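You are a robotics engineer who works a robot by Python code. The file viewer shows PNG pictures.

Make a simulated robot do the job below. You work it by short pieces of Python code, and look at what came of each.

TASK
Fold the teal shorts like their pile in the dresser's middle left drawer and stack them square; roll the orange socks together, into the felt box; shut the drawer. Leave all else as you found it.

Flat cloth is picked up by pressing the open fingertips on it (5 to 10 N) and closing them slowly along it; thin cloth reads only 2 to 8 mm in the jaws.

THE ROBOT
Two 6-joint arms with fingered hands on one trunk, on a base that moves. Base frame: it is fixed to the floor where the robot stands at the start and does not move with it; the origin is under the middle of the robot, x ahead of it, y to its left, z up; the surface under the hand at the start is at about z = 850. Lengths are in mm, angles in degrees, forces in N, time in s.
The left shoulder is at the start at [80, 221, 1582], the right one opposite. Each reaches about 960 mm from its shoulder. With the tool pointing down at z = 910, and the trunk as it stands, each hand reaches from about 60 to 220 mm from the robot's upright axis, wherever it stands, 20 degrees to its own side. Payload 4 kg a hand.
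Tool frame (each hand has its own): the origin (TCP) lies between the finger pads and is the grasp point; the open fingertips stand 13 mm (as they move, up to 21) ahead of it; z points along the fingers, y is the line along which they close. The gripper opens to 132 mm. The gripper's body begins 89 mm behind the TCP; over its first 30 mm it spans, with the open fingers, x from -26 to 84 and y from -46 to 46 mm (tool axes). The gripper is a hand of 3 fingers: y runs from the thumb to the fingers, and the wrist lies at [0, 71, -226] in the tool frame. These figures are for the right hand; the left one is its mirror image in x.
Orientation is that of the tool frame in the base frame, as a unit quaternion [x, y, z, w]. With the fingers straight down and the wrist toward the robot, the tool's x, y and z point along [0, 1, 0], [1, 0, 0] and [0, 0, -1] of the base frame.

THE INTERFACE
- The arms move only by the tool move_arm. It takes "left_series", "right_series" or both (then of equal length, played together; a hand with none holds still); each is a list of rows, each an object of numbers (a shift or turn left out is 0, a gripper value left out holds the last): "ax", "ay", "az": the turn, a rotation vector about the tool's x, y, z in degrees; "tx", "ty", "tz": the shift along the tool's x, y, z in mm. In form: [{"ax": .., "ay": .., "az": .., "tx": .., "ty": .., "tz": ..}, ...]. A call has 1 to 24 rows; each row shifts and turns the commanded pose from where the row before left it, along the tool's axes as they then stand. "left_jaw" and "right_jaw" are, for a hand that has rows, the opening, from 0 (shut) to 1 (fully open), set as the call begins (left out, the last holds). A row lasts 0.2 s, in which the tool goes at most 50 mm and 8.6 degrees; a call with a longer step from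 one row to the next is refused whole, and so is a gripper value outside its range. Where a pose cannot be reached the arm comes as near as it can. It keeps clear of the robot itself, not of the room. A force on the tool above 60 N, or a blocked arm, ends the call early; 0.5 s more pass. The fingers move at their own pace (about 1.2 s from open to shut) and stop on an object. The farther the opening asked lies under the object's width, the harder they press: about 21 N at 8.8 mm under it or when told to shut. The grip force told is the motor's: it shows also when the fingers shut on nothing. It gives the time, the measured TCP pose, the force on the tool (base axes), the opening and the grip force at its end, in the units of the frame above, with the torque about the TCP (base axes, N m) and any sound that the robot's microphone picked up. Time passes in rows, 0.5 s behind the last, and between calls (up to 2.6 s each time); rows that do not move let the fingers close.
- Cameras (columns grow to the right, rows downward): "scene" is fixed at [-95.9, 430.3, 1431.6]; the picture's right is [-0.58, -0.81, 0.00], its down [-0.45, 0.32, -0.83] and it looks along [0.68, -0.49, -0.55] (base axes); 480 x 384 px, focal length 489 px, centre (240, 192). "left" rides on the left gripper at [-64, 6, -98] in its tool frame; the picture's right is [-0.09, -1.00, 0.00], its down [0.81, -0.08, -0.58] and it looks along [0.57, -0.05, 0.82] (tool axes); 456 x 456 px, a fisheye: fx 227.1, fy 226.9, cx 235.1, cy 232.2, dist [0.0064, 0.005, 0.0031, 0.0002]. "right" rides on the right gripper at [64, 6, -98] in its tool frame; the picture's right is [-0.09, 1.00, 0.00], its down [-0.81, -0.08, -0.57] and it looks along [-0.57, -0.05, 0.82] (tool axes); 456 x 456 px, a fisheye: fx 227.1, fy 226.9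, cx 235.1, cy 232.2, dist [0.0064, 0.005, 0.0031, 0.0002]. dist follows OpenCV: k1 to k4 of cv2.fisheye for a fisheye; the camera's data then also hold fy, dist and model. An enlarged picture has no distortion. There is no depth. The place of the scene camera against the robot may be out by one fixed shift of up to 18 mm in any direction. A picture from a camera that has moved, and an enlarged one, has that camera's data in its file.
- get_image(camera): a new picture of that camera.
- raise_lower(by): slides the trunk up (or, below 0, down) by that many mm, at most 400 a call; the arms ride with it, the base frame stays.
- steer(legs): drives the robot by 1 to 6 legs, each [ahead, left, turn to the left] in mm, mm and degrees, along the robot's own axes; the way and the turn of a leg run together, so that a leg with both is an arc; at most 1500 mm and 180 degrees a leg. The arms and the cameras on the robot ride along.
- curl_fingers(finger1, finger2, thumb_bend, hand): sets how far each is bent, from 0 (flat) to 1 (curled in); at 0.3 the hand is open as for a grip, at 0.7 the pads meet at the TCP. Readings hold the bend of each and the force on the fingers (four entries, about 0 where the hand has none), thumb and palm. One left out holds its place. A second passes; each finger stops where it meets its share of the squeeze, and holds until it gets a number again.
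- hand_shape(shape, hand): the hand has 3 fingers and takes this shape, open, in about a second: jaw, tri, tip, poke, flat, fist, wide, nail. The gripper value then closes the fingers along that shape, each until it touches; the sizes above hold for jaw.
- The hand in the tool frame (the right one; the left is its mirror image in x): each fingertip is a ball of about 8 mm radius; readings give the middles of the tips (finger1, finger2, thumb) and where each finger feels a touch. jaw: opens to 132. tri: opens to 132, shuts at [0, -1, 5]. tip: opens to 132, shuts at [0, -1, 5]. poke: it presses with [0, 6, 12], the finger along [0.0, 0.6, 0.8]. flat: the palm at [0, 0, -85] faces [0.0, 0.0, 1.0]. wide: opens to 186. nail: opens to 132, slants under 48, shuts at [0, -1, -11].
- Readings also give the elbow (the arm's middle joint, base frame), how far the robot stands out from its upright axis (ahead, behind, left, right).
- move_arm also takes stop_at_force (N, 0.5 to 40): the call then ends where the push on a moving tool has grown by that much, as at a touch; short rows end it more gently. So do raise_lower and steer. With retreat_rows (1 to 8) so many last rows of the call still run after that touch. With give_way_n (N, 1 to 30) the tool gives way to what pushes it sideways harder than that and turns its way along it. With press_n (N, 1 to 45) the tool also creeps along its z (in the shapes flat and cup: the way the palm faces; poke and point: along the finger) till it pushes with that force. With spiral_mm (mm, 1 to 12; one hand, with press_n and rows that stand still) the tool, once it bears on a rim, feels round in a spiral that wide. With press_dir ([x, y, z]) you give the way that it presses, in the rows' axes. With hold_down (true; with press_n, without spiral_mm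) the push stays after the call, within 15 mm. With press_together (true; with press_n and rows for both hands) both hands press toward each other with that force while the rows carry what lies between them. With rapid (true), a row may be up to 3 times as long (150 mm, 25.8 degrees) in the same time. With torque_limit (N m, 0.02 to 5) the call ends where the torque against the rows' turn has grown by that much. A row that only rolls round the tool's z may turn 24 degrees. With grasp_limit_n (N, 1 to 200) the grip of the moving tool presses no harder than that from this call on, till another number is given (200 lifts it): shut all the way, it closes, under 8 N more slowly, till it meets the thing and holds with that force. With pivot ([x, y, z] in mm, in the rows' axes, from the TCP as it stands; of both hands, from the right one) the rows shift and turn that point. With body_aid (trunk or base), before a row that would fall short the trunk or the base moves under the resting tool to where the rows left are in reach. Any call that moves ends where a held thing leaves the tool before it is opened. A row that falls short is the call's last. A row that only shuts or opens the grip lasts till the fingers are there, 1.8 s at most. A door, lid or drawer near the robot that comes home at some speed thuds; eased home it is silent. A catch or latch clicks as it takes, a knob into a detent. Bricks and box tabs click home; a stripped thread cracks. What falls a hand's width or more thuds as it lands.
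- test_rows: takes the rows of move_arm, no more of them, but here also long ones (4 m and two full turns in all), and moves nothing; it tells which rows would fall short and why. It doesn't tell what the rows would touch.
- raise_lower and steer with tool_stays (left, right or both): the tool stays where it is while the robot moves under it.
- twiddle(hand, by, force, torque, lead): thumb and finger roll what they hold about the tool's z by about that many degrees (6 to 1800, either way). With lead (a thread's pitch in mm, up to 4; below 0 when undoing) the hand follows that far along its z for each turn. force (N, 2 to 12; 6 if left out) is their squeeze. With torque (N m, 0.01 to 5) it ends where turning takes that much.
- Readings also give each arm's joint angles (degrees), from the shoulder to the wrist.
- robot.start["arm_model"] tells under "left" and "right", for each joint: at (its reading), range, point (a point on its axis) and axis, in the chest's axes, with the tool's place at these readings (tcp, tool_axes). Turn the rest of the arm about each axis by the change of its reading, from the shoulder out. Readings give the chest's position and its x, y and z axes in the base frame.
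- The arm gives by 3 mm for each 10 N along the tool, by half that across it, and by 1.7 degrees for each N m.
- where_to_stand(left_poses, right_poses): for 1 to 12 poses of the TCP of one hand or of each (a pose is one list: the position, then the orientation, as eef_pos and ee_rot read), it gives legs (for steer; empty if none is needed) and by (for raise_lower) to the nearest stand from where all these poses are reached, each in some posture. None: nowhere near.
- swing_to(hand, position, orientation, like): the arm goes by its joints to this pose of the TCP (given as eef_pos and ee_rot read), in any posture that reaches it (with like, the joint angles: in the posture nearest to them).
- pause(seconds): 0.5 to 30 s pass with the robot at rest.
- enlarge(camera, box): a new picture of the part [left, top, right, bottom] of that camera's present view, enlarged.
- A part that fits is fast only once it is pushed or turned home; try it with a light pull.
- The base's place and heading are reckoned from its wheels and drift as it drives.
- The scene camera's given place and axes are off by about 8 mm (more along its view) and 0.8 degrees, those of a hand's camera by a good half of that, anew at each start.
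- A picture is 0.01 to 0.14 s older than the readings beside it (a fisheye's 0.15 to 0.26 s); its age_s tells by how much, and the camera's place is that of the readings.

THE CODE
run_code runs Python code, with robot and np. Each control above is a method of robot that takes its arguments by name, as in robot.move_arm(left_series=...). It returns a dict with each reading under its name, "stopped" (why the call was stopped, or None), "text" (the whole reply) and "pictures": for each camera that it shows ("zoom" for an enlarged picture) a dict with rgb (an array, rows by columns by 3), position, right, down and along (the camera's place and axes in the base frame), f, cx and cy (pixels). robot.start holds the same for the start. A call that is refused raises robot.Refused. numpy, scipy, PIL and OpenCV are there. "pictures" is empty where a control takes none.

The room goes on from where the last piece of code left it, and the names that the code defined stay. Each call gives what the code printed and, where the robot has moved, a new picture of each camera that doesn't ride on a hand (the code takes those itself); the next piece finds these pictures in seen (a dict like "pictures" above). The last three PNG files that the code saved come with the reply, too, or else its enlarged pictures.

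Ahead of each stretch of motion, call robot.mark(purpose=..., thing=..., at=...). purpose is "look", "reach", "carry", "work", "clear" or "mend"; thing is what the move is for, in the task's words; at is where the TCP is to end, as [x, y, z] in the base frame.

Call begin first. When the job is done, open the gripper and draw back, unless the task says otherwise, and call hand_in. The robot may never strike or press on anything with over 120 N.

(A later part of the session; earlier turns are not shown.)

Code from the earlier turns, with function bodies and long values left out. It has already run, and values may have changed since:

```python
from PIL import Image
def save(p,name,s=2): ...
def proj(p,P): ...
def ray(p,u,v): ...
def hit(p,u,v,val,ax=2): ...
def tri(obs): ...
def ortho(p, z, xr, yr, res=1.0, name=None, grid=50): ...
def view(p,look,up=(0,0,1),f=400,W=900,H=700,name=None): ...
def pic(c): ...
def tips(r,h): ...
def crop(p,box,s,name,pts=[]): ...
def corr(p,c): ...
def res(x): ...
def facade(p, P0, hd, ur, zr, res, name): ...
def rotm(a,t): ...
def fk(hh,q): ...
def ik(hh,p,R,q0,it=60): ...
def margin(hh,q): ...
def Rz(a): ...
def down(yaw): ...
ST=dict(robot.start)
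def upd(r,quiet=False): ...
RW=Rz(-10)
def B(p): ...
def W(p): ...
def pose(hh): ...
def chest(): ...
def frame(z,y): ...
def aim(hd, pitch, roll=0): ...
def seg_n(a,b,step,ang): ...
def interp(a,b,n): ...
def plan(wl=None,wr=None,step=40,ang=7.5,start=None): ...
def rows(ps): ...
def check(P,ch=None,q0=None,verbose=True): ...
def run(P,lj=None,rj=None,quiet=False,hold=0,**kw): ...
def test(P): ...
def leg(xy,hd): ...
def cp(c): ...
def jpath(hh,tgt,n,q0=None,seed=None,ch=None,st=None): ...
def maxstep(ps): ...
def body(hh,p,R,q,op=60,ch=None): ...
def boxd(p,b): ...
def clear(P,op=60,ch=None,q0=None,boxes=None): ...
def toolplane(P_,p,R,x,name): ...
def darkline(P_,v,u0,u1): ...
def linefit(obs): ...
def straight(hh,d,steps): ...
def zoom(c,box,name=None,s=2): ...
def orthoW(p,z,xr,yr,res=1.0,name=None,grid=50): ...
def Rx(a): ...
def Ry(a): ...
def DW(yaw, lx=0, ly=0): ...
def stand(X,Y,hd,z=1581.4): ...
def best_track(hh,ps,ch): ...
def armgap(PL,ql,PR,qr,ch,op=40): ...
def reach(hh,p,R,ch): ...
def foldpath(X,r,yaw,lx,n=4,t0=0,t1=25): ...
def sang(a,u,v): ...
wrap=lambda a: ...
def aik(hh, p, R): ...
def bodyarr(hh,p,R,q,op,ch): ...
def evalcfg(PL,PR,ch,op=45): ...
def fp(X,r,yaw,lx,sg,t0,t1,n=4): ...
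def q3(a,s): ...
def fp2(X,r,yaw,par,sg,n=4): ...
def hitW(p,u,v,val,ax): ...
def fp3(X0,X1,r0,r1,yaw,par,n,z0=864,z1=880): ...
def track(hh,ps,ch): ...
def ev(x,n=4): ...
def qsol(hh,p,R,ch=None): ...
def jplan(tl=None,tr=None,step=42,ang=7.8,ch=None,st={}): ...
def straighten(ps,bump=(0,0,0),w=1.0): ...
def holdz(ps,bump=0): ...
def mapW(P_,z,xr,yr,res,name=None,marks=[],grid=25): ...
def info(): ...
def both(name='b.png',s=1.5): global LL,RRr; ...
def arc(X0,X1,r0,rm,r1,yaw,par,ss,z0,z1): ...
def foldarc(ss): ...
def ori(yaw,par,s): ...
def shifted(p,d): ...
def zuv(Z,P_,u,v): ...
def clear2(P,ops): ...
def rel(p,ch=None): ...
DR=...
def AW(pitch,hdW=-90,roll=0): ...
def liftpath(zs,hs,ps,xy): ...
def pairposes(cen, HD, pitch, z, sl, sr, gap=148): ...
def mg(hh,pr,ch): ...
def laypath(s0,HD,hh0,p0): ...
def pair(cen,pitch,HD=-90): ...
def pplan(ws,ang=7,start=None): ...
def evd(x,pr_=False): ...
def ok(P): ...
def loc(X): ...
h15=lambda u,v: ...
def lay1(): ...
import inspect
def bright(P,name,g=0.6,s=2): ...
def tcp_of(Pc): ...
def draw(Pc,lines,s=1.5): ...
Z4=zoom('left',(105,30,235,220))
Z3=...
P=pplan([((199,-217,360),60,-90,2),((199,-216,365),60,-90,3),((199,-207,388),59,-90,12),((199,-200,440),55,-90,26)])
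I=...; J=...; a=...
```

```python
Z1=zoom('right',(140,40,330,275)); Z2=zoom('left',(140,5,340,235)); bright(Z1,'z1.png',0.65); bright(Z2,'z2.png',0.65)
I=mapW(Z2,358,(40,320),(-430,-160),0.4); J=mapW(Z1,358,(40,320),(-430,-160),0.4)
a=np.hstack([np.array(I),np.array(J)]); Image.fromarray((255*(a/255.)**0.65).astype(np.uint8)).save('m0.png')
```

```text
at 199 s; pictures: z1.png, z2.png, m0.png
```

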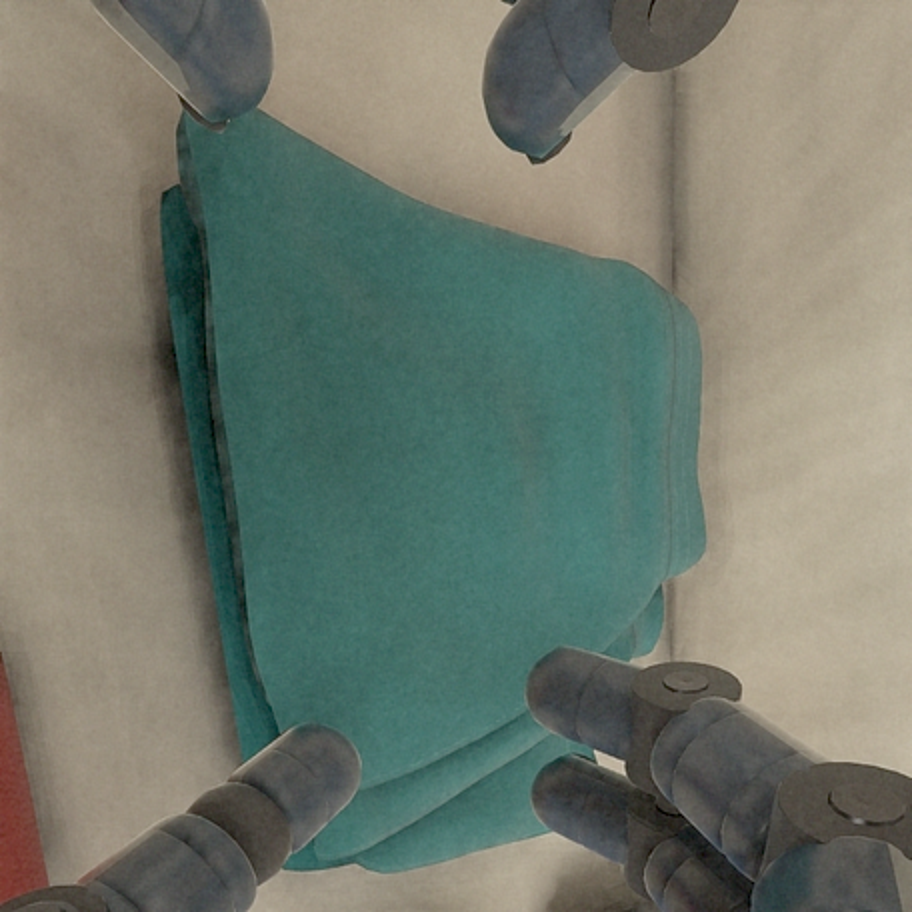

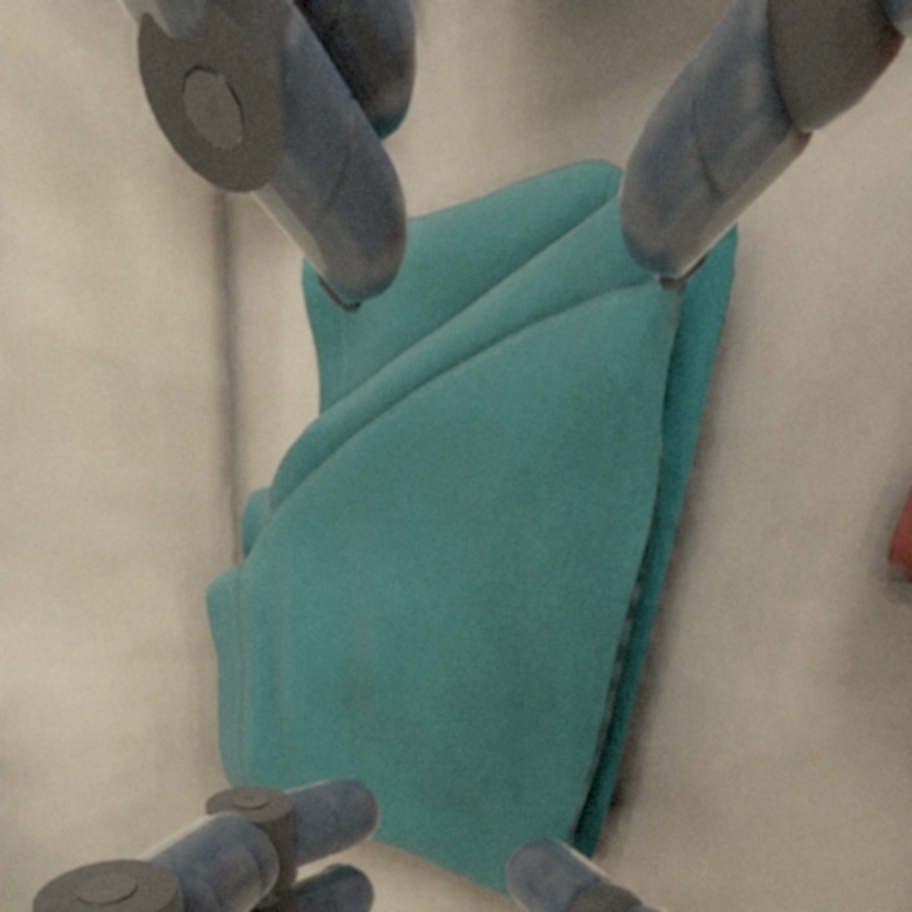

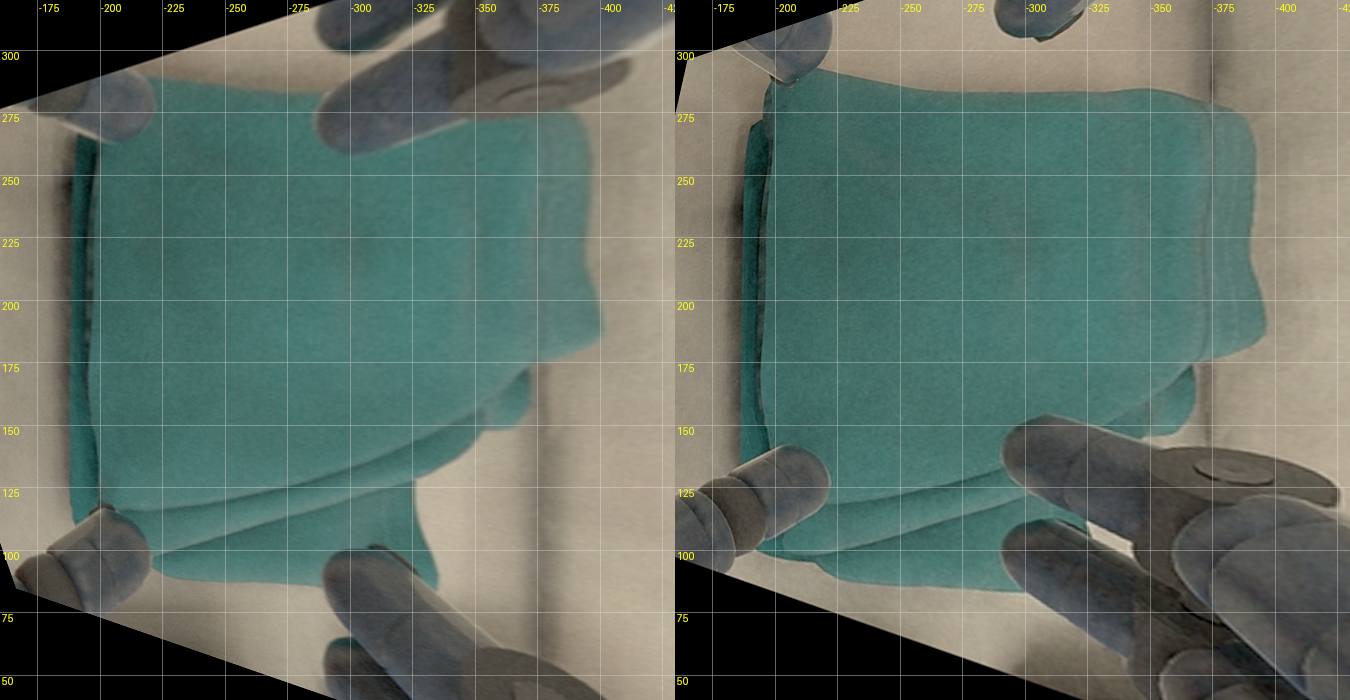

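```python
for j in robot.start['arm_model']['right']['joints'] if 'joints' in robot.start['arm_model']['right'] else robot.start['arm_model']['right'].items(): print(j)
ZS=zoom('scene',(190,140,340,260)); 
mapW(ZS,853,(330,720),(-160,200),0.4,'m0.png')
```

```text
('at', [-14.15, 33.87, 0.0, 43.19, 10.0, -115.73, 15.33])
('range', [[-107.0, 107.0], [-66.0, 124.0], [0.0, 0.0], [2.0, 147.0], [-164.0, 164.0], [-115.0, 115.0], [-172.0, 172.0]])
('point', [[74.5, -222.3, 103.8], [74.8, -222.2, 0.2], [135.9, -206.8, -93.0], [308.9, -163.2, -289.2], [404.3, -139.1, -350.4], [624.3, -83.6, -401.7], [579.6, -83.6, -455.6]])
('axis', [[0.0033, 0.0009, -1.0], [0.2445, -0.9697, 0.0], [0.0, 0.0, 0.0], [0.2445, -0.9697, 0.0], [0.9457, 0.2385, -0.2207], [0.2036, -0.9643, -0.1694], [-0.6387, 0.0003, -0.7694]])
('slides', [False, False, False, False, False, False, False])
('tcp', [554.8, -83.5, -627.7])
('tool_axes', [[-0.0003, 1.0, 0.0006], [1.0, 0.0003, 0.0053], [0.0053, 0.0006, -1.0]])
at 199 s; pictures: m0.png
```

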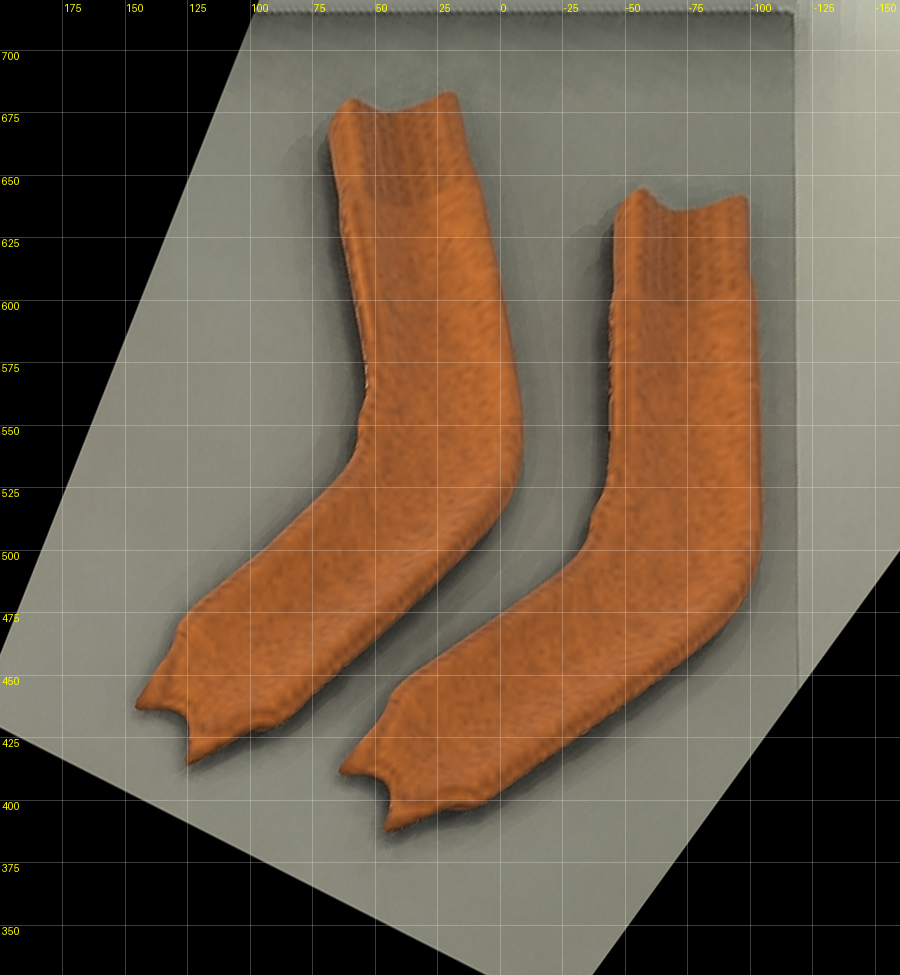

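```python
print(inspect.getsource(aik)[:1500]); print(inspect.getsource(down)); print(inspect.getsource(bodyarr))
def RO(th,lean,thumb_rear=True,side=0):
    # tail at W heading th; hand leans back (away from the tail) by lean; side tilts about the tail direction
    R0=down(0) if thumb_rear else down(180)
    return RW@Rz(th)@Rx(side)@Ry(-lean)@R0
print(W(RO(-50,60)[:,2]),W(RO(-50,60)[:,1]))
import itertools
res=[]
for X_,Y_,hd,z in itertools.product([-80,-30,20],[340,400],[-75,-60,-45,-30,-15,0],[1300,1380,1460,1540]):
    ch=stand(X_,Y_,hd,z)
    for hh in ('left','right'):
        for tr in (True,False):
            ms=[min(mg(hh,(B((439,89,875)),RO(th,l,tr)),ch)[0] for l in (-35,-15,0,20,40,62)) for th in (-50,-20,10)]
            res.append((round(min(ms)),[round(m) for m in ms],hh,tr,X_,Y_,hd,z))
for hh in ('left','right'):
    for tr in (True,False):
        for r_ in sorted([r_ for r_ in res if r_[2]==hh and r_[3]==tr],reverse=True)[:5]: print(r_)
```

```text
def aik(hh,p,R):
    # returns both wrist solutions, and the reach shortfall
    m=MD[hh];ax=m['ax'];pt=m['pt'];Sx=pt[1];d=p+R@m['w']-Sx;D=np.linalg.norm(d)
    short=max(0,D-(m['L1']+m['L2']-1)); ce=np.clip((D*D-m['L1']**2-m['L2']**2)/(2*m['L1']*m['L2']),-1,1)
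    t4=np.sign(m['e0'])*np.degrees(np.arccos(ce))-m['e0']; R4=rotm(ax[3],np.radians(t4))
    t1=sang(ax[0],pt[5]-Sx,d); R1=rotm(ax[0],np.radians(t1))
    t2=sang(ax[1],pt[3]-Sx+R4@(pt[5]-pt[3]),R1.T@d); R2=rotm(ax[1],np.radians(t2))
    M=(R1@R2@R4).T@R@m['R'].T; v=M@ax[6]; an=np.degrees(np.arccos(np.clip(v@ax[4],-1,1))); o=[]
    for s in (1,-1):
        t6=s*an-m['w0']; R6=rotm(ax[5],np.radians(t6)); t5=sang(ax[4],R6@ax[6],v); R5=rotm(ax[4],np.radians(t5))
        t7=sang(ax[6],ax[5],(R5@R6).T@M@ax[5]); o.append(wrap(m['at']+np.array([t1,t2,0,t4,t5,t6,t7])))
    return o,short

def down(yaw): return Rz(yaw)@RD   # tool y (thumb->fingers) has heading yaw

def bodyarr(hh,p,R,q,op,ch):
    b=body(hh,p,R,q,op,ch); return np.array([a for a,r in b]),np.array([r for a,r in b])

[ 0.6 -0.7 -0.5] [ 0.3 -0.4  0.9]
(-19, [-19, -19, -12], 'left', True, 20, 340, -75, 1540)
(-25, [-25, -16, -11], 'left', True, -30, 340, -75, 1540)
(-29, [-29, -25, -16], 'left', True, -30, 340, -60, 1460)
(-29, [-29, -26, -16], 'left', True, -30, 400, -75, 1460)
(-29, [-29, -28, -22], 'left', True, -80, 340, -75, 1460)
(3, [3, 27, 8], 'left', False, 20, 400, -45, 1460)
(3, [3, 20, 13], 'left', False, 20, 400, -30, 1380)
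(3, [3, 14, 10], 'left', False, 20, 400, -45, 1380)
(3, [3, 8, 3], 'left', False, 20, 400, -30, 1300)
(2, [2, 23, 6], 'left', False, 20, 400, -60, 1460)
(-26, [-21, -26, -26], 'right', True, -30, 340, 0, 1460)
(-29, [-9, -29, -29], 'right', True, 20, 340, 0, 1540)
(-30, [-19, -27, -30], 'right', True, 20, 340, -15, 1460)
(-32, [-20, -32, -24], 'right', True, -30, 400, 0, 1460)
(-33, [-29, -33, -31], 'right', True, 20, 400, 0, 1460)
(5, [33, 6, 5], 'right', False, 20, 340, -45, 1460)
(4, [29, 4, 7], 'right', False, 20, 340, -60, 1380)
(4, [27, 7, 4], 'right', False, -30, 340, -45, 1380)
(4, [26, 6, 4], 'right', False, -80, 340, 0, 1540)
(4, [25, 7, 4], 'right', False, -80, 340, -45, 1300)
at 199 s; pictures: none, as the robot has not moved
```

```python
T2,T1=np.array([412,3,867.]),np.array([441,86,872.]); C2,C1=np.array([588,-88,867.]),np.array([628,22,872.])
def gap(pl,pr,ch,ops=(50,50)):
    A,ra=bodyarr('left',*pl,qsol('left',*pl,ch),ops[0],ch); Bq,rb=bodyarr('right',*pr,qsol('right',*pr,ch),ops[1],ch)
    M=np.linalg.norm(A[:,None]-Bq[None],axis=2)-ra[:,None]-rb[None]; return M.min()
print('side + ->',W(RO(0,0,False,10)[:,2]))
res=[]
for X_,Y_,hd,z in itertools.product([-30,15],[370,410],[-70,-60,-50,-40,-30,-20],[1340,1400,1460,1520]):
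    ch=stand(X_,Y_,hd,z)
    mroll=[min(mg('left',(B((439,89,875)),RO(th,l,False)),ch)[0] for l in ls) for th,ls in ((-50,(-15,0,30,62)),(-20,(-35,0,30,62)),(10,(-35,0,30,62)))]
    for sl,sr in [(0,0),(-8,8),(0,12),(-12,12)]:
        L=[(B(T2),RO(-53,0,False,sl)),(B(T1),RO(-50,0,False,sl)),(B(T1+[0,-40,100]),RO(-50,0,False,sl))]; Rr=[(B(C2),RO(0,0,False,sr)),(B(C1),RO(8,0,False,sr)),(B(C1+[0,-40,100]),RO(4,0,False,sr))]
        ml=min(mg('left',x,ch)[0] for x in L); mr=min(mg('right',x,ch)[0] for x in Rr); g=min(gap(a_,b_,ch) for a_,b_ in zip(L,Rr))
        res.append((round(min(min(mroll),ml,mr,g-5)),[round(m) for m in mroll],round(ml),round(mr),round(g),(sl,sr),X_,Y_,hd,z))
for r_ in sorted(res,reverse=True)[:20]: print(r_)
print([ (k,v) for k,v in ST.items() if 'stand' in k or 'out' in k])
```

```text
side + -> [ 0.   0.2 -1. ]
(4, [4, 10, 6], 6, 17, 10, (-12, 12), 15, 410, -40, 1340)
(3, [5, 24, 13], 5, 17, 8, (-12, 12), 15, 410, -30, 1400)
(2, [3, 28, 11], 3, 16, 7, (-8, 8), 15, 370, -30, 1460)
(2, [3, 17, 11], 2, 5, 26, (-12, 12), 15, 370, -40, 1400)
(2, [2, 20, 14], 2, 13, 14, (-12, 12), 15, 370, -30, 1400)
(2, [2, 11, 7], 3, 9, 8, (-12, 12), 15, 370, -30, 1340)
(2, [2, 7, 4], 3, 12, 14, (-12, 12), 15, 370, -40, 1340)
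(1, [3, 28, 11], 1, 17, 26, (-12, 12), 15, 370, -30, 1460)
(1, [3, 17, 11], 3, 15, 6, (-8, 8), 15, 370, -40, 1400)
(1, [1, 26, 16], 1, 11, 6, (-12, 12), 15, 370, -20, 1400)
(0, [0, 19, 13], 1, 16, 13, (-12, 12), -30, 410, -30, 1340)
(-2, [0, 22, 0], -2, 17, 9, (-12, 12), -30, 410, -20, 1400)
(-2, [-2, 24, 19], -2, 11, 9, (-8, 8), -30, 370, -30, 1400)
(-2, [-2, 14, 10], -2, 11, 17, (-12, 12), -30, 370, -30, 1340)
(-3, [1, 5, 1], 3, -3, 6, (-8, 8), 15, 370, -50, 1340)
(-3, [-2, 24, 19], -3, 3, 29, (-12, 12), -30, 370, -30, 1400)
(-3, [-3, 20, 15], -3, 9, 9, (-12, 12), -30, 370, -20, 1340)
(-4, [1, 26, 17], 1, -1, 1, (-8, 8), -30, 410, -30, 1400)
(-4, [-1, 26, 19], 0, 13, 1, (-12, 12), -30, 410, -20, 1340)
(-4, [-2, 24, 20], -4, 12, 16, (-12, 12), -30, 370, -20, 1400)
[('stands out', [650.0, 290.0, 420.0, 320.0]), ("left joints allow a turn about the tool's z of", [140.0, -10.0]), ("right joints allow a turn about the tool's z of", [120.0, -210.0]), ('left hand out of reach, approached as far as the arm can', 'row 13 (row 13: the arm is stretched; short by 4.0 mm and 0.0 degrees)'), ('right hand out of reach, approached as far as the arm can', 'row 8 (row 8: the arm would meet the other arm; short by 4.0 mm and 1.0 degrees)')]
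at 199 s; pictures: none, as the robot has not moved
```

```python
res=[]
for X_,Y_,hd,z in itertools.product([-40,15],[370,410],[-80,-70,-60,-50,-40,-30,-20],[1340,1400,1460,1520]):
    ch=stand(X_,Y_,hd,z)
    mroll=min(mg('right',(B((439,89,875)),RO(-50,l,False)),ch)[0] for l in (-35,0,30,62))
    for cy in (0,-90):
      for sl,sr in [(0,0),(-10,0),(-10,10)]:
        Rr=[(B(T2),RO(-53,0,False,sr)),(B(T1),RO(-50,0,False,sr)),(B(T1+[0,-40,100]),RO(-50,0,False,sr))]; L=[(B(C2),RO(cy,0,False,sl)),(B(C1),RO(cy+8,0,False,sl)),(B(C1+[0,-40,100]),RO(cy+4,0,False,sl))]
        ml=min(mg('left',x,ch)[0] for x in L); mr=min(mg('right',x,ch)[0] for x in Rr); g=min(gap(a_,b_,ch) for a_,b_ in zip(L,Rr))
        res.append((round(min(mroll,ml,mr,g-5)),round(mroll),round(ml),round(mr),round(g),cy,(sl,sr),X_,Y_,hd,z))
for cy in (0,-90):
    for r_ in sorted([r_ for r_ in res if r_[5]==cy],reverse=True)[:8]: print(r_)
for st_ in [(15,380,-50,1460),(15,380,-35,1440)]:
  ch=stand(*st_); print(st_)
  for hh in ('left','right'):
    for th in (-110,-90,-70,-50,-35,-20,-5,10,30,50):
        print(hh,th,[round(mg(hh,(B((439,89,875)),RO(th,l,False)),ch)[0]) for l in (-50,-35,-15,0,20,40,62)])
```

```text
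(-2, 19, 26, 25, 3, 0, (-10, 10), 15, 410, -50, 1340)
(-3, 13, 30, 23, 2, 0, (-10, 10), 15, 410, -40, 1340)
(-4, 25, 23, 25, 1, 0, (-10, 10), 15, 410, -60, 1340)
(-5, 27, 27, 30, 0, 0, (-10, 10), 15, 410, -50, 1460)
(-5, 23, 16, 28, 0, 0, (-10, 10), 15, 410, -40, 1400)
(-5, 9, -4, 20, 0, 0, (-10, 10), 15, 410, -30, 1340)
(-6, -5, 21, 37, -1, 0, (-10, 10), 15, 370, -50, 1520)
(-7, 26, 33, 28, -2, 0, (-10, 10), 15, 410, -50, 1400)
(27, 28, 27, 31, 47, -90, (-10, 10), 15, 370, -60, 1400)
(27, 28, 27, 29, 45, -90, (-10, 10), -40, 370, -50, 1340)
(27, 27, 28, 31, 58, -90, (-10, 10), 15, 370, -50, 1400)
(26, 30, 26, 34, 62, -90, (-10, 10), 15, 370, -50, 1460)
(26, 26, 27, 28, 71, -90, (-10, 10), 15, 410, -50, 1400)
(25, 26, 27, 25, 34, -90, (-10, 0), 15, 410, -50, 1400)
(22, 25, 22, 25, 68, -90, (-10, 10), 15, 410, -60, 1340)
(22, 25, 22, 22, 34, -90, (-10, 0), 15, 410, -60, 1340)
(15, 380, -50, 1460)
left -110 [20, 23, 32, 38, 43, 40, 28]
left -90 [14, 17, 22, 29, 43, 49, 47]
left -70 [-1, 0, 1, 4, 16, 44, 13]
left -50 [1, 2, 4, 7, 22, 45, 20]
left -35 [12, 14, 19, 26, 42, 49, 45]
left -20 [20, 24, 34, 43, 46, 49, 36]
left -5 [19, 23, 29, 34, 36, 32, 21]
left 10 [19, 21, 24, 25, 23, 18, 8]
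left 30 [20, 18, 15, 12, 8, 2, -14]
left 50 [22, 16, 7, 1, -5, -9, -70]
right -110 [30, 25, 20, 16, 15, -44, -123]
right -90 [34, 30, 28, 26, 24, 19, -55]
right -70 [-2, 35, 35, 38, 39, 35, 5]
right -50 [-27, 29, 36, 44, 54, 48, 43]
right -35 [-40, 16, 20, 27, 45, 53, 39]
right -20 [-57, 2, 4, 7, 18, 60, 14]
right -5 [-64, -4, -4, -2, 2, 60, -4]
right 10 [-48, 9, 13, 18, 34, 64, 29]
right 30 [-29, 28, 34, 42, 58, 59, 45]
right 50 [-4, 36, 36, 39, 40, 37, 16]
(15, 380, -35, 1440)
left -110 [24, 25, 31, 38, 44, 44, 33]
left -90 [14, 17, 21, 28, 45, 53, 46]
left -70 [-1, 0, 1, 3, 12, 48, 12]
left -50 [1, 2, 4, 7, 18, 49, 20]
left -35 [12, 15, 19, 25, 42, 52, 44]
left -20 [25, 26, 34, 41, 51, 52, 41]
left -5 [23, 24, 29, 33, 37, 35, 25]
left 10 [21, 21, 23, 25, 25, 21, 11]
left 30 [20, 18, 15, 13, 10, 5, -36]
left 50 [21, 15, 7, 2, -2, -15, -98]
right -110 [21, 16, 11, 7, 3, 1, -75]
right -90 [21, 20, 19, 18, 16, 12, -10]
right -70 [23, 23, 27, 30, 32, 29, 19]
right -50 [26, 26, 33, 41, 50, 51, 40]
right -35 [13, 16, 20, 26, 44, 53, 45]
right -20 [2, 3, 5, 8, 20, 49, 23]
right -5 [-6, -6, -6, -5, -2, 27, -8]
right 10 [5, 7, 10, 14, 29, 50, 32]
right 30 [21, 25, 30, 37, 52, 57, 46]
right 50 [23, 24, 29, 33, 37, 35, 25]
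at 199 s; pictures: none, as the robot has not moved
```

```python
SS=(15,410,-50,1450); chS=stand(*SS)
for sl,sr in [(-12,12),(-15,12),(-12,15)]:
    Rr=[(B(T2),RO(-53,0,False,sr)),(B(T1),RO(-50,0,False,sr)),(B(T1+[0,-40,100]),RO(-50,0,False,sr))]; L=[(B(C2),RO(0,0,False,sl)),(B(C1),RO(8,0,False,sl)),(B(C1+[0,-40,100]),RO(4,0,False,sl))]
    print(sl,sr,[round(gap(a_,b_,chS)) for a_,b_ in zip(L,Rr)],[round(mg('left',x,chS)[0]) for x in L],[round(mg('right',x,chS)[0]) for x in Rr])
print(qsol('left',*L[0],chS),qsol('right',*Rr[0],chS))
tl=(B((90,-205,600)),DW(-148,0,30)); tr_=(B((-200,-190,600)),DW(-25,0,30))
P=plan([(B((235,-205,490)),RW@Rz(-6)@RW.T@AW(50,-100),45),tl+(45,)],[(B((70,-205,510)),AW(50,-75),45),tr_+(45,)])
q=check(P); clear(P,op=32,boxes=DR); print(ok(P))
for k in P:
    b_=body(k,*P[k][-1],q[k],32); print(k,'max X',round(max(W(a_)[0]+r_ for a_,r_ in b_)),'min Y',round(min(W(a_)[1]-r_ for a_,r_ in b_)))
```

```text
-12 12 [23, 9, 21] [36, 51, 41] [31, 39, 30]
-15 12 [26, 14, 27] [41, 53, 42] [31, 39, 30]
-12 15 [35, 21, 32] [36, 51, 41] [31, 39, 30]
[-12.   40.6   0.   38.  -37.1 -54.6 -98.1] [ -27.    12.6    0.    82.3  -10.6  -53.9 -141.5]
  left rows 11 err 40.8 margin 0 jump 5 end q [ -16.6   19.5    0.   111.5  -41.1 -115.   -65.9] min|j6| 112
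  right rows 11 err 117.5 margin 0 jump 13 end q [ -23.1   15.3    0.   118.2  -51.3 -115.   -60.5] min|j6| 89
  left {'wall': (333, 0, 9), 'table': (28, 5, 9), 'upper': (133, 5, 0), 'top': (170, 8, 9), 'pull': (141, 11, 3), 'front': (34, 0, 6), 'side': (312, 11, 7)}
  right {'wall': (505, 0, 7), 'table': (153, 3, 9), 'upper': (134, 3, 1), 'top': (179, 6, 9), 'pull': (167, 1, 9), 'front': (34, 0, 6), 'side': (81, 11, 2)}
  arms (-11, 0, 7, 7)
TEST: left hand would fall short: row 5, 6, 7, 8, 9, 10, 11 (row 5: joint 5 at its end (1 is at the shoulder); short by 13.0 mm and 3.0 degrees; the last pose is in reach with the trunk moved by 350.0 mm; with body_aid the robot looks for a place from which the rows are in reach)
right hand would fall short: row 4, 5, 6, 7, 8, 9, 10, 11 (row 4: joint 5 a
False
left max X 165 min Y -236
right max X -74 min Y -220
at 199 s; pictures: scene
```

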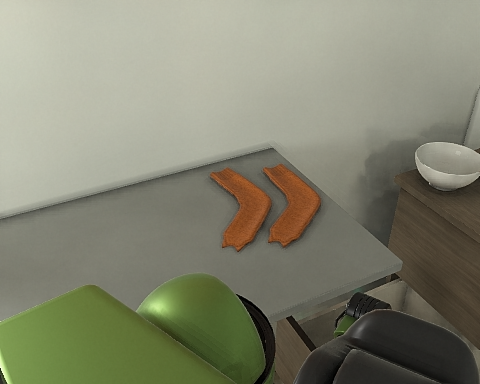

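```python
from scipy.optimize import least_squares
def byw(hh,pw,wr,ch=None):
    c_,C_=ch or chest(); q0=np.array(ST[hh+'_joint angles'],float)
    def f(x): return c_+C_@fk(hh,np.array([x[0],x[1],0,x[2],*wr],float))[0]-B(pw)
    x=least_squares(f,q0[[0,1,3]]).x; q_=np.array([x[0],x[1],0,x[2],*wr],float); p_,R_=fk(hh,q_)[:2]; return (c_+C_@p_,C_@R_),q_
tl,ql=byw('left',(100,-200,590),(-15,-85,-65)); tr_,qr=byw('right',(-210,-190,590),(0,-65,-50))
print(ql,qr,W(tl[1][:,2]),W(tl[1][:,1]),W(tr_[1][:,2]),W(tr_[1][:,1]))
P=jplan(tl,tr_)
for k in P: print(k,[W(p_).round().tolist() for p_,R_ in P[k][::2]])
q=check(P); clear(P,op=32,boxes=DR); print(ok(P))
for k in P:
    b_=body(k,*P[k][-1],q[k],32); print(k,'max X',round(max(W(a_)[0]+r_ for a_,r_ in b_)),'min Y',round(min(W(a_)[1]-r_ for a_,r_ in b_)))
```

```text
[ -4.8  -0.5   0.  124.7 -15.  -85.  -65. ] [  0.1 -17.1   0.  130.3   0.  -65.  -50. ] [-0.3 -0.8 -0.5] [-0.8 -0.   0.5] [ 0.6 -0.8 -0.2] [0.6 0.2 0.8]
left [[257.0, -202.0, 438.0], [232.0, -213.0, 456.0], [206.0, -219.0, 477.0], [179.0, -222.0, 501.0], [151.0, -219.0, 528.0], [125.0, -212.0, 558.0], [100.0, -200.0, 590.0]]
right [[142.0, -200.0, 440.0], [88.0, -238.0, 452.0], [27.0, -258.0, 471.0], [-36.0, -262.0, 496.0], [-98.0, -250.0, 525.0], [-157.0, -225.0, 557.0], [-210.0, -190.0, 590.0]]
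  left rows 12 err 0.0 margin 5 jump 3 end q [ -4.8  -0.5   0.  124.7 -15.  -85.  -65. ] min|j6| 85
  right rows 12 err 0.1 margin 17 jump 7 end q [  0.1 -17.1   0.  130.3  -0.  -65.  -50. ] min|j6| 65
  left {'wall': (333, 0, 9), 'table': (47, 0, 15), 'upper': (120, 6, 0), 'top': (194, 0, 9), 'pull': (173, 12, 0), 'front': (34, 0, 6), 'side': (326, 12, 1)}
  right {'wall': (505, 0, 7), 'table': (181, 0, 9), 'upper': (83, 6, 1), 'top': (194, 1, 9), 'pull': (164, 1, 9), 'front': (25, 11, 7), 'side': (25, 11, 5)}
  arms (-11, 0, 7, 7)
True
left max X 188 min Y -221
right max X -178 min Y -208
at 199 s; pictures: scene
```

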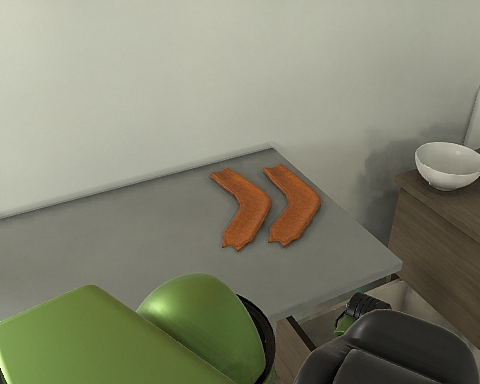

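```python
tl,ql=byw('left',(100,-240,580),(-15,-85,-65)); tr_,qr=byw('right',(-170,-245,580),(0,-70,-55))
P=jplan(tl,tr_)
q=check(P); clear(P,op=50,boxes=DR)
mx=max(W(a_)[0]+r_ for a_,r_ in body('left',*P['left'][-1],q['left'],50)); print(mx)
if mx<205 and ok(P):
    robot.mark(purpose='clear',thing='teal shorts',at=P['right'][-1][0].round().tolist())
    r=run(P,lj=46/132,rj=46/132); both('b.png')
    for nm,Pc in (('left',LL),('right',RRr)): print(nm,proj(Pc,B((180,-300,340))),proj(Pc,B((-85,-212,340))))
```

```text
left rows 12 err 0.0 margin 5 jump 3 end q [ -5.1   5.7   0.  116.6 -15.  -85.  -65. ] min|j6| 85
  right rows 12 err 0.1 margin 27 jump 7 end q [ -2.9  -5.1   0.  120.4  -0.  -70.  -55. ] min|j6| 70
  left {'wall': (333, 0, 9), 'table': (47, 0, 15), 'upper': (97, 7, 0), 'top': (187, 12, 3), 'pull': (147, 12, 0), 'front': (34, 0, 6), 'side': (317, 12, 1)}
  right {'wall': (505, 0, 7), 'table': (181, 0, 9), 'upper': (62, 6, 1), 'top': (180, 4, 9), 'pull': (156, 2, 9), 'front': (34, 0, 6), 'side': (37, 12, 5)}
  arms (-11, 0, 7, 7)
188.13716308568962
t 202.2 stopped None base [-65.2, 379.2, -91.8] chest [-69.7, 377.0, 960.6]
  left W [  99.5 -239.   580.3] F [3.5, 0.1, -0.7] open 44.2 grip 0.1 q [-5.2, 4.9, 0.0, 117.6, -15.0, -84.8, -65.0]
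  right W [-170.8 -245.5  579.7] F [0.9, 0.6, -1.9] open 45.3 grip 0.1 q [-2.6, -5.5, 0.0, 121.0, 0.3, -70.0, -55.4]
left [399.4 116.9] [236.4 -49.7]
right [223.6  -3.9] [74.8 -3.8]
at 202 s; pictures: scene, b.png
```

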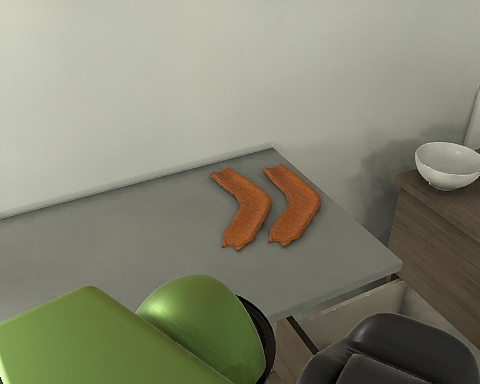

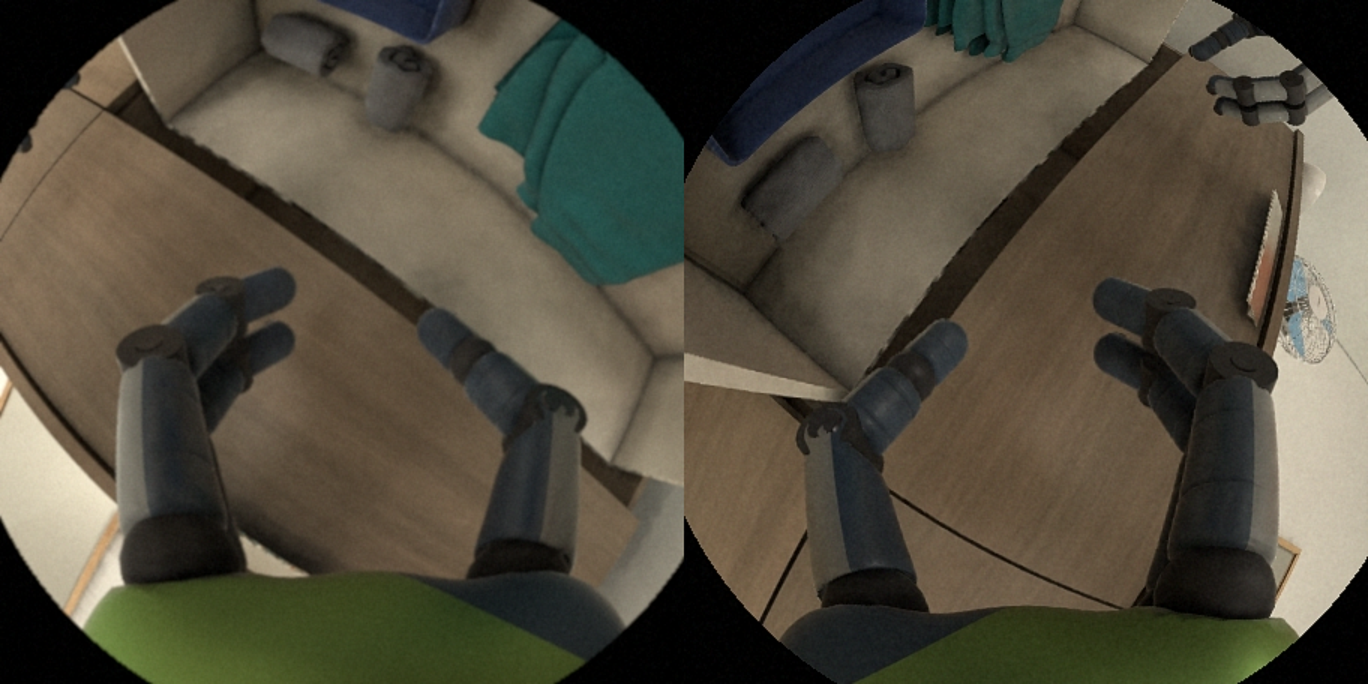

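```python
Z1=zoom('right',(160,0,260,50)); Z2=zoom('left',(315,15,456,195)); bright(Z1,'z1.png',0.6); bright(Z2,'z2.png',0.6)
Z3=zoom('left',(165,0,300,100)); bright(Z3,'z3.png',0.6)
```

```text
at 202 s; pictures: z1.png, z2.png, z3.png
```

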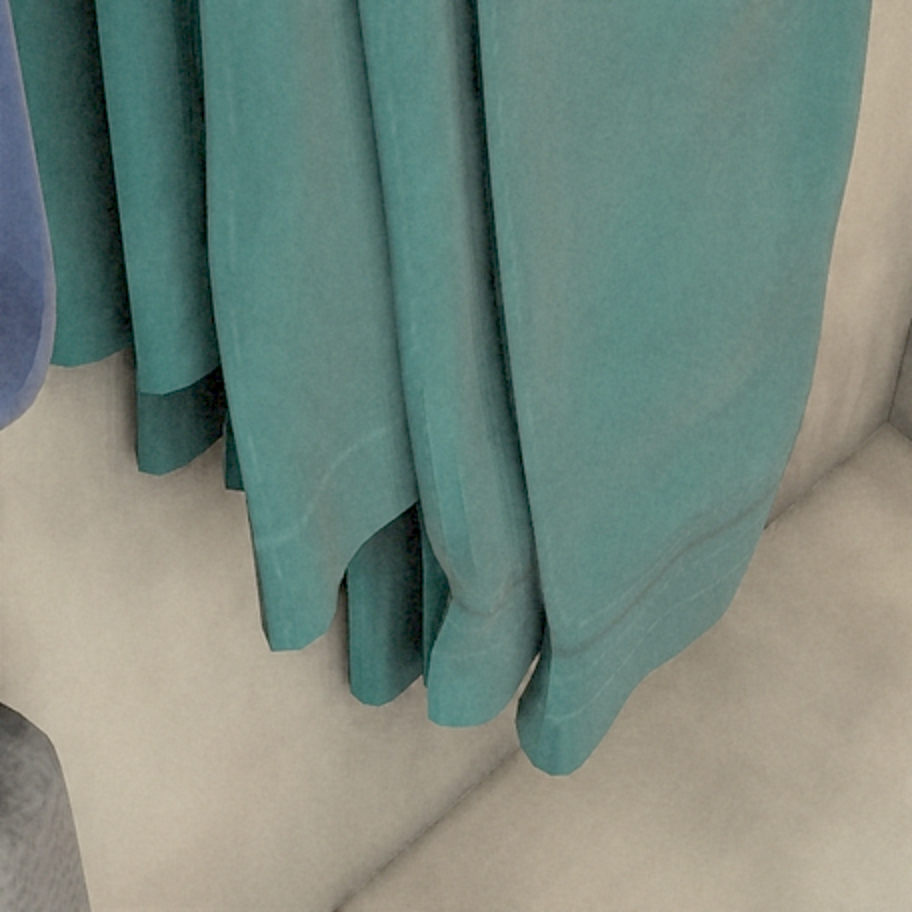

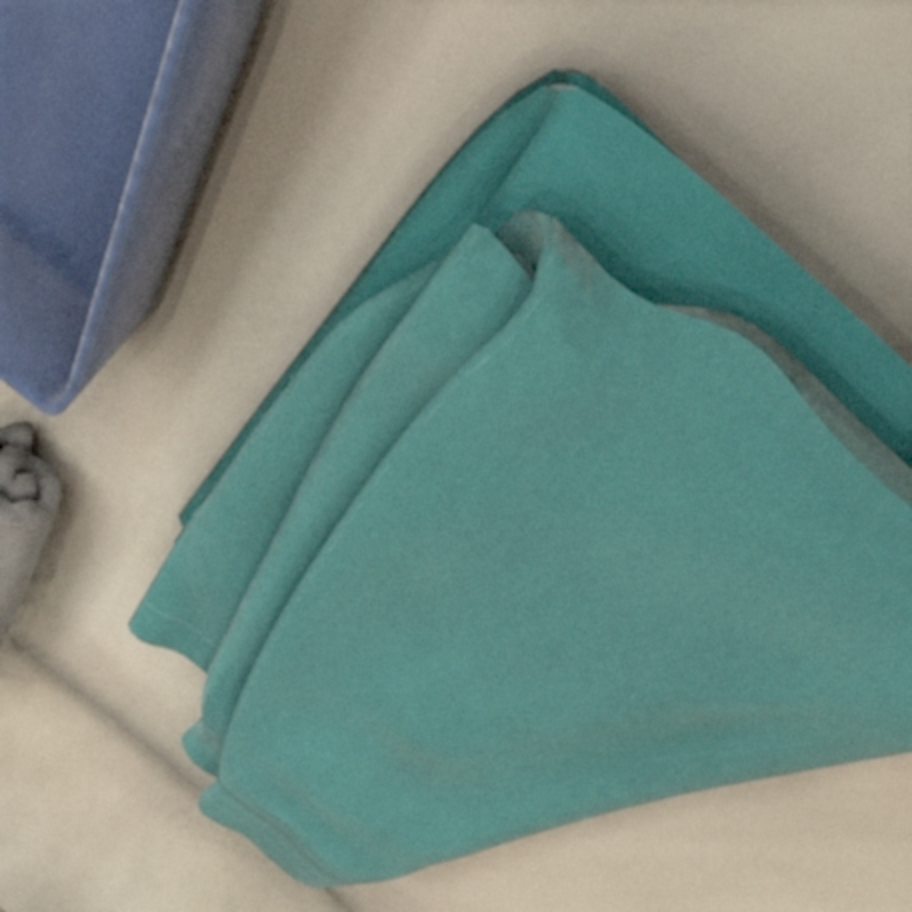

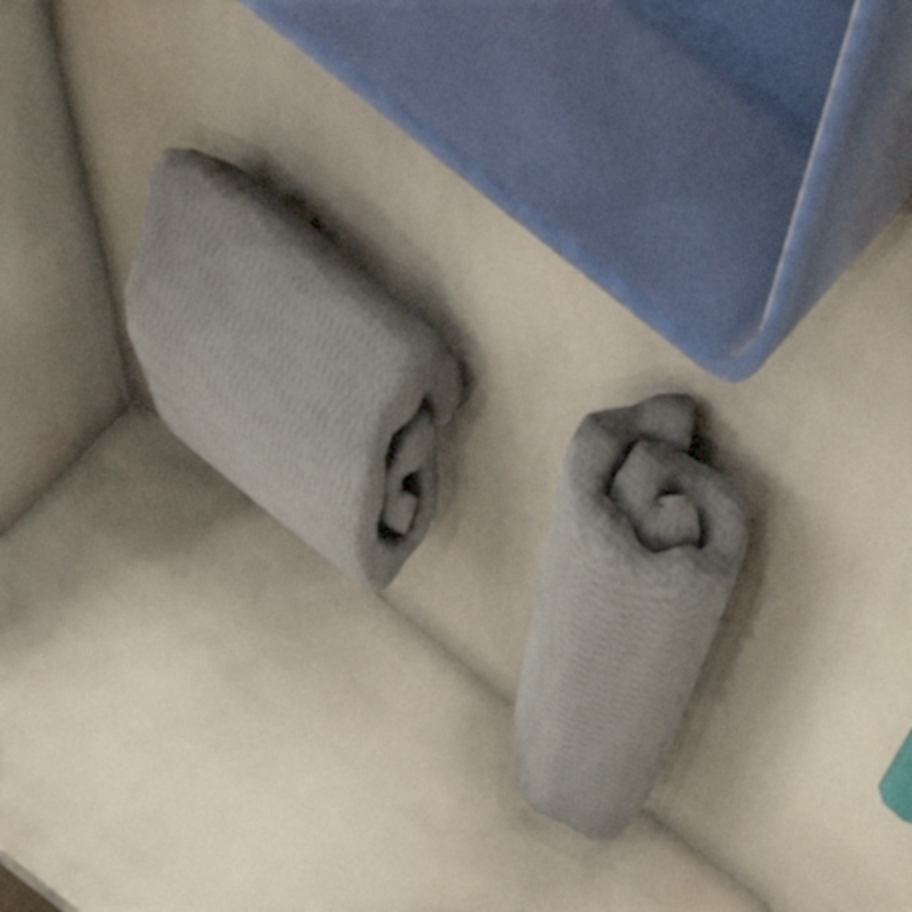

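```python
for nm,(u,v) in {'fold corner':(540,212),'fold mid':(700,315),'fold L':(890,470),'pile corner':(560,72),'pile front':(800,258),'waist':(205,800),'leg hem':(130,628)}.items():
    print(nm,[tuple(int(x) for x in hitW(Z2,u/2,v/2,z,2)[:2]) for z in (315,333,345,358,368)])
```

```text
fold corner [(108, -214), (107, -208), (107, -204), (107, -200), (106, -196)]
fold mid [(159, -212), (156, -206), (153, -202), (150, -198), (148, -194)]
fold L [(227, -212), (219, -206), (213, -202), (208, -198), (203, -195)]
pile corner [(90, -201), (91, -196), (91, -192), (92, -188), (92, -186)]
pile front [(165, -200), (161, -195), (158, -192), (155, -188), (153, -185)]
waist [(190, -443), (185, -422), (181, -408), (177, -394), (174, -382)]
leg hem [(72, -374), (73, -357), (75, -347), (76, -335), (77, -326)]
at 202 s; pictures: none, as the robot has not moved
```

```python
for SS in [(15,410,-50,1360),(15,400,-55,1360),(15,400,-60,1360),(0,400,-55,1360)]:
    chS=stand(*SS); sl,sr=-12,12
    Rr=[(B(T2),RO(-53,0,False,sr)),(B(T1),RO(-50,0,False,sr)),(B(T1+[0,-40,100]),RO(-50,0,False,sr))]; L=[(B(C2),RO(0,0,False,sl)),(B(C1),RO(8,0,False,sl)),(B(C1+[0,-40,100]),RO(4,0,False,sl))]
    print(SS,[round(gap(a_,b_,chS)) for a_,b_ in zip(L,Rr)],[round(mg('left',x,chS)[0]) for x in L],[round(mg('right',x,chS)[0]) for x in Rr])
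    for pos in [(439,89,875),(420,170,875)]:
      for th in (-70,-50,-30,-20):
        print('   ',pos,th,[round(mg('right',(B(pos),RO(th,l,False)),chS)[0]) for l in (-45,-30,0,30,50,65)],mg('right',(B(pos),RO(th,65,False)),chS)[1])
```

```text
(15, 410, -50, 1360) [14, 11, 19] [46, 38, 29] [28, 34, 27]
    (439, 89, 875) -70 [19, 19, 27, 35, 34, 29] [ -62.7   17.     0.    61.1 -106.1  -86.1  -76.7]
    (439, 89, 875) -50 [24, 23, 33, 52, 50, 48] [ -59.2    3.7    0.    78.6 -111.   -62.8  -73.2]
    (439, 89, 875) -30 [7, 8, 12, 30, 49, 38] [ -50.2   -5.2    0.    88.5 -125.9  -36.9  -56.2]
    (439, 89, 875) -20 [-2, -1, 1, 11, 47, 16] [ -43.6   -7.6    0.    90.8 -148.   -25.5  -32.9]
    (420, 170, 875) -70 [13, 14, 20, 26, 24, 19] [ -72.7   18.3    0.    59.3 -104.   -95.7  -78.7]
    (420, 170, 875) -50 [16, 18, 30, 44, 38, 36] [ -71.2    4.2    0.    78.1 -107.9  -74.1  -77.4]
    (420, 170, 875) -30 [14, 15, 20, 42, 45, 43] [ -64.4   -6.6    0.    89.8 -116.3  -49.   -67. ]
    (420, 170, 875) -20 [5, 6, 10, 28, 44, 36] [ -58.5  -10.2    0.    93.3 -127.7  -35.6  -54.3]
(15, 400, -55, 1360) [13, 9, 17] [43, 37, 27] [29, 35, 27]
    (439, 89, 875) -70 [22, 21, 28, 35, 35, 29] [ -67.1   20.4    0.    56.2 -106.3  -86.   -75. ]
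    (439, 89, 875) -50 [22, 25, 33, 50, 45, 43] [ -63.7    6.5    0.    75.3 -111.5  -62.6  -72.3]
    (439, 89, 875) -30 [-5, 9, 13, 31, 52, 38] [ -55.    -2.6    0.    85.7 -126.2  -36.8  -55.9]
    (439, 89, 875) -20 [-16, -1, 1, 12, 50, 16] [ -48.8   -4.9    0.    88.1 -147.7  -25.6  -33.2]
    (420, 170, 875) -70 [15, 16, 21, 27, 25, 20] [ -76.8   21.5    0.    54.5 -104.   -95.2  -76.9]
    (420, 170, 875) -50 [19, 20, 31, 39, 34, 32] [ -75.2    6.8    0.    75.  -108.3  -73.3  -76.5]
    (420, 170, 875) -30 [14, 15, 21, 42, 40, 38] [ -68.5   -4.     0.    87.3 -116.8  -48.2  -66.4]
    (420, 170, 875) -20 [5, 6, 10, 28, 45, 36] [ -62.8   -7.7    0.    90.9 -128.1  -35.   -53.8]
(15, 400, -60, 1360) [12, 7, 15] [41, 36, 26] [28, 34, 27]
    (439, 89, 875) -70 [28, 24, 30, 37, 36, 30] [ -70.4   23.3    0.    51.7 -106.9  -84.8  -73. ]
    (439, 89, 875) -50 [-5, 26, 33, 47, 42, 40] [ -66.7    8.9    0.    72.2 -112.5  -61.   -70.8]
    (439, 89, 875) -30 [-23, 8, 12, 30, 50, 36] [ -58.1   -0.     0.    82.9 -128.3  -35.4  -53.7]
    (439, 89, 875) -20 [-34, -1, 0, 10, 53, 13] [ -52.1   -2.2    0.    85.3 -151.2  -24.8  -29.6]
    (420, 170, 875) -70 [18, 18, 23, 29, 27, 21] [ -79.8   23.9    0.    50.8 -104.4  -93.7  -75.2]
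    (420, 170, 875) -50 [23, 22, 33, 36, 31, 29] [ -77.9    8.7    0.    72.6 -109.   -71.3  -75.2]
    (420, 170, 875) -30 [13, 15, 20, 41, 38, 36] [ -71.    -2.     0.    85.1 -118.3  -46.   -64.7]
    (420, 170, 875) -20 [3, 6, 9, 25, 43, 33] [ -65.3   -5.4    0.    88.7 -130.7  -33.1  -51. ]
(0, 400, -55, 1360) [8, 4, 15] [44, 38, 29] [29, 36, 28]
    (439, 89, 875) -70 [27, 23, 29, 36, 35, 29] [ -66.8   23.5    0.    51.3 -106.5  -86.2  -73.3]
    (439, 89, 875) -50 [0, 27, 34, 50, 45, 44] [ -63.4    9.     0.    72.1 -111.9  -62.5  -71.5]
    (439, 89, 875) -30 [-18, 9, 13, 31, 53, 38] [ -55.    -0.2    0.    83.2 -126.4  -36.9  -55.7]
    (439, 89, 875) -20 [-29, 0, 2, 12, 52, 17] [ -49.    -2.6    0.    85.8 -147.3  -25.8  -33.6]
    (420, 170, 875) -70 [17, 17, 22, 27, 26, 20] [ -76.2   24.6    0.    49.7 -104.   -95.1  -75.1]
    (420, 170, 875) -50 [22, 22, 32, 40, 34, 32] [ -74.5    9.1    0.    72.  -108.6  -72.9  -75.6]
    (420, 170, 875) -30 [14, 16, 21, 42, 41, 39] [ -67.9   -1.8    0.    84.9 -117.2  -47.8  -65.9]
    (420, 170, 875) -20 [5, 7, 10, 28, 46, 36] [ -62.5   -5.4    0.    88.7 -128.5  -34.8  -53.5]
at 202 s; pictures: none, as the robot has not moved
```

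```python
robot.mark(purpose='reach',thing='orange socks',at=B(T2).round().tolist())
r=upd(robot.raise_lower(by=400))
Lbox=cp('left'); Rbox=cp('right')
lg=leg(B([15,410,0]),-60); print(lg)
if not r['stopped']:
    r=upd(robot.steer(legs=[lg]))
both('b.png'); print(W([*ST['robot x, y, heading'][:2],0]))
```

```text
t 207.6 stopped None base [-65.2, 379.2, -91.8] chest [-69.8, 376.3, 1361.1]
  left W [  99.4 -238.9  980. ] F [3.1, 0.4, -0.6] open 44.2 grip 0.1 q [-5.2, 4.7, 0.0, 117.7, -14.9, -84.7, -64.9]
  right W [-170.7 -245.6  978.4] F [1.0, 0.6, -2.1] open 45.3 grip 0.0 q [-2.7, -5.8, 0.0, 120.9, 0.3, -69.7, -55.2]
[15.72314296965792, 153.9329890412051, 31.799999999999997]
t 209.7 stopped None base [78.4, 405.3, -59.7] chest [76.0, 396.6, 1361.1]
  left W [522.6  23.4 980.9] F [2.6, 1.6, -0.8] open 44.4 grip 0.1 q [-5.2, 4.7, 0.0, 117.8, -14.9, -84.7, -64.9]
  right W [ 297.8 -126.3  979.1] F [0.3, 1.1, -1.5] open 45.3 grip 0.1 q [-2.7, -5.8, 0.0, 121.0, 0.2, -69.8, -55.2]
[  6.8 412.8   0. ]
at 210 s; pictures: scene, b.png
```

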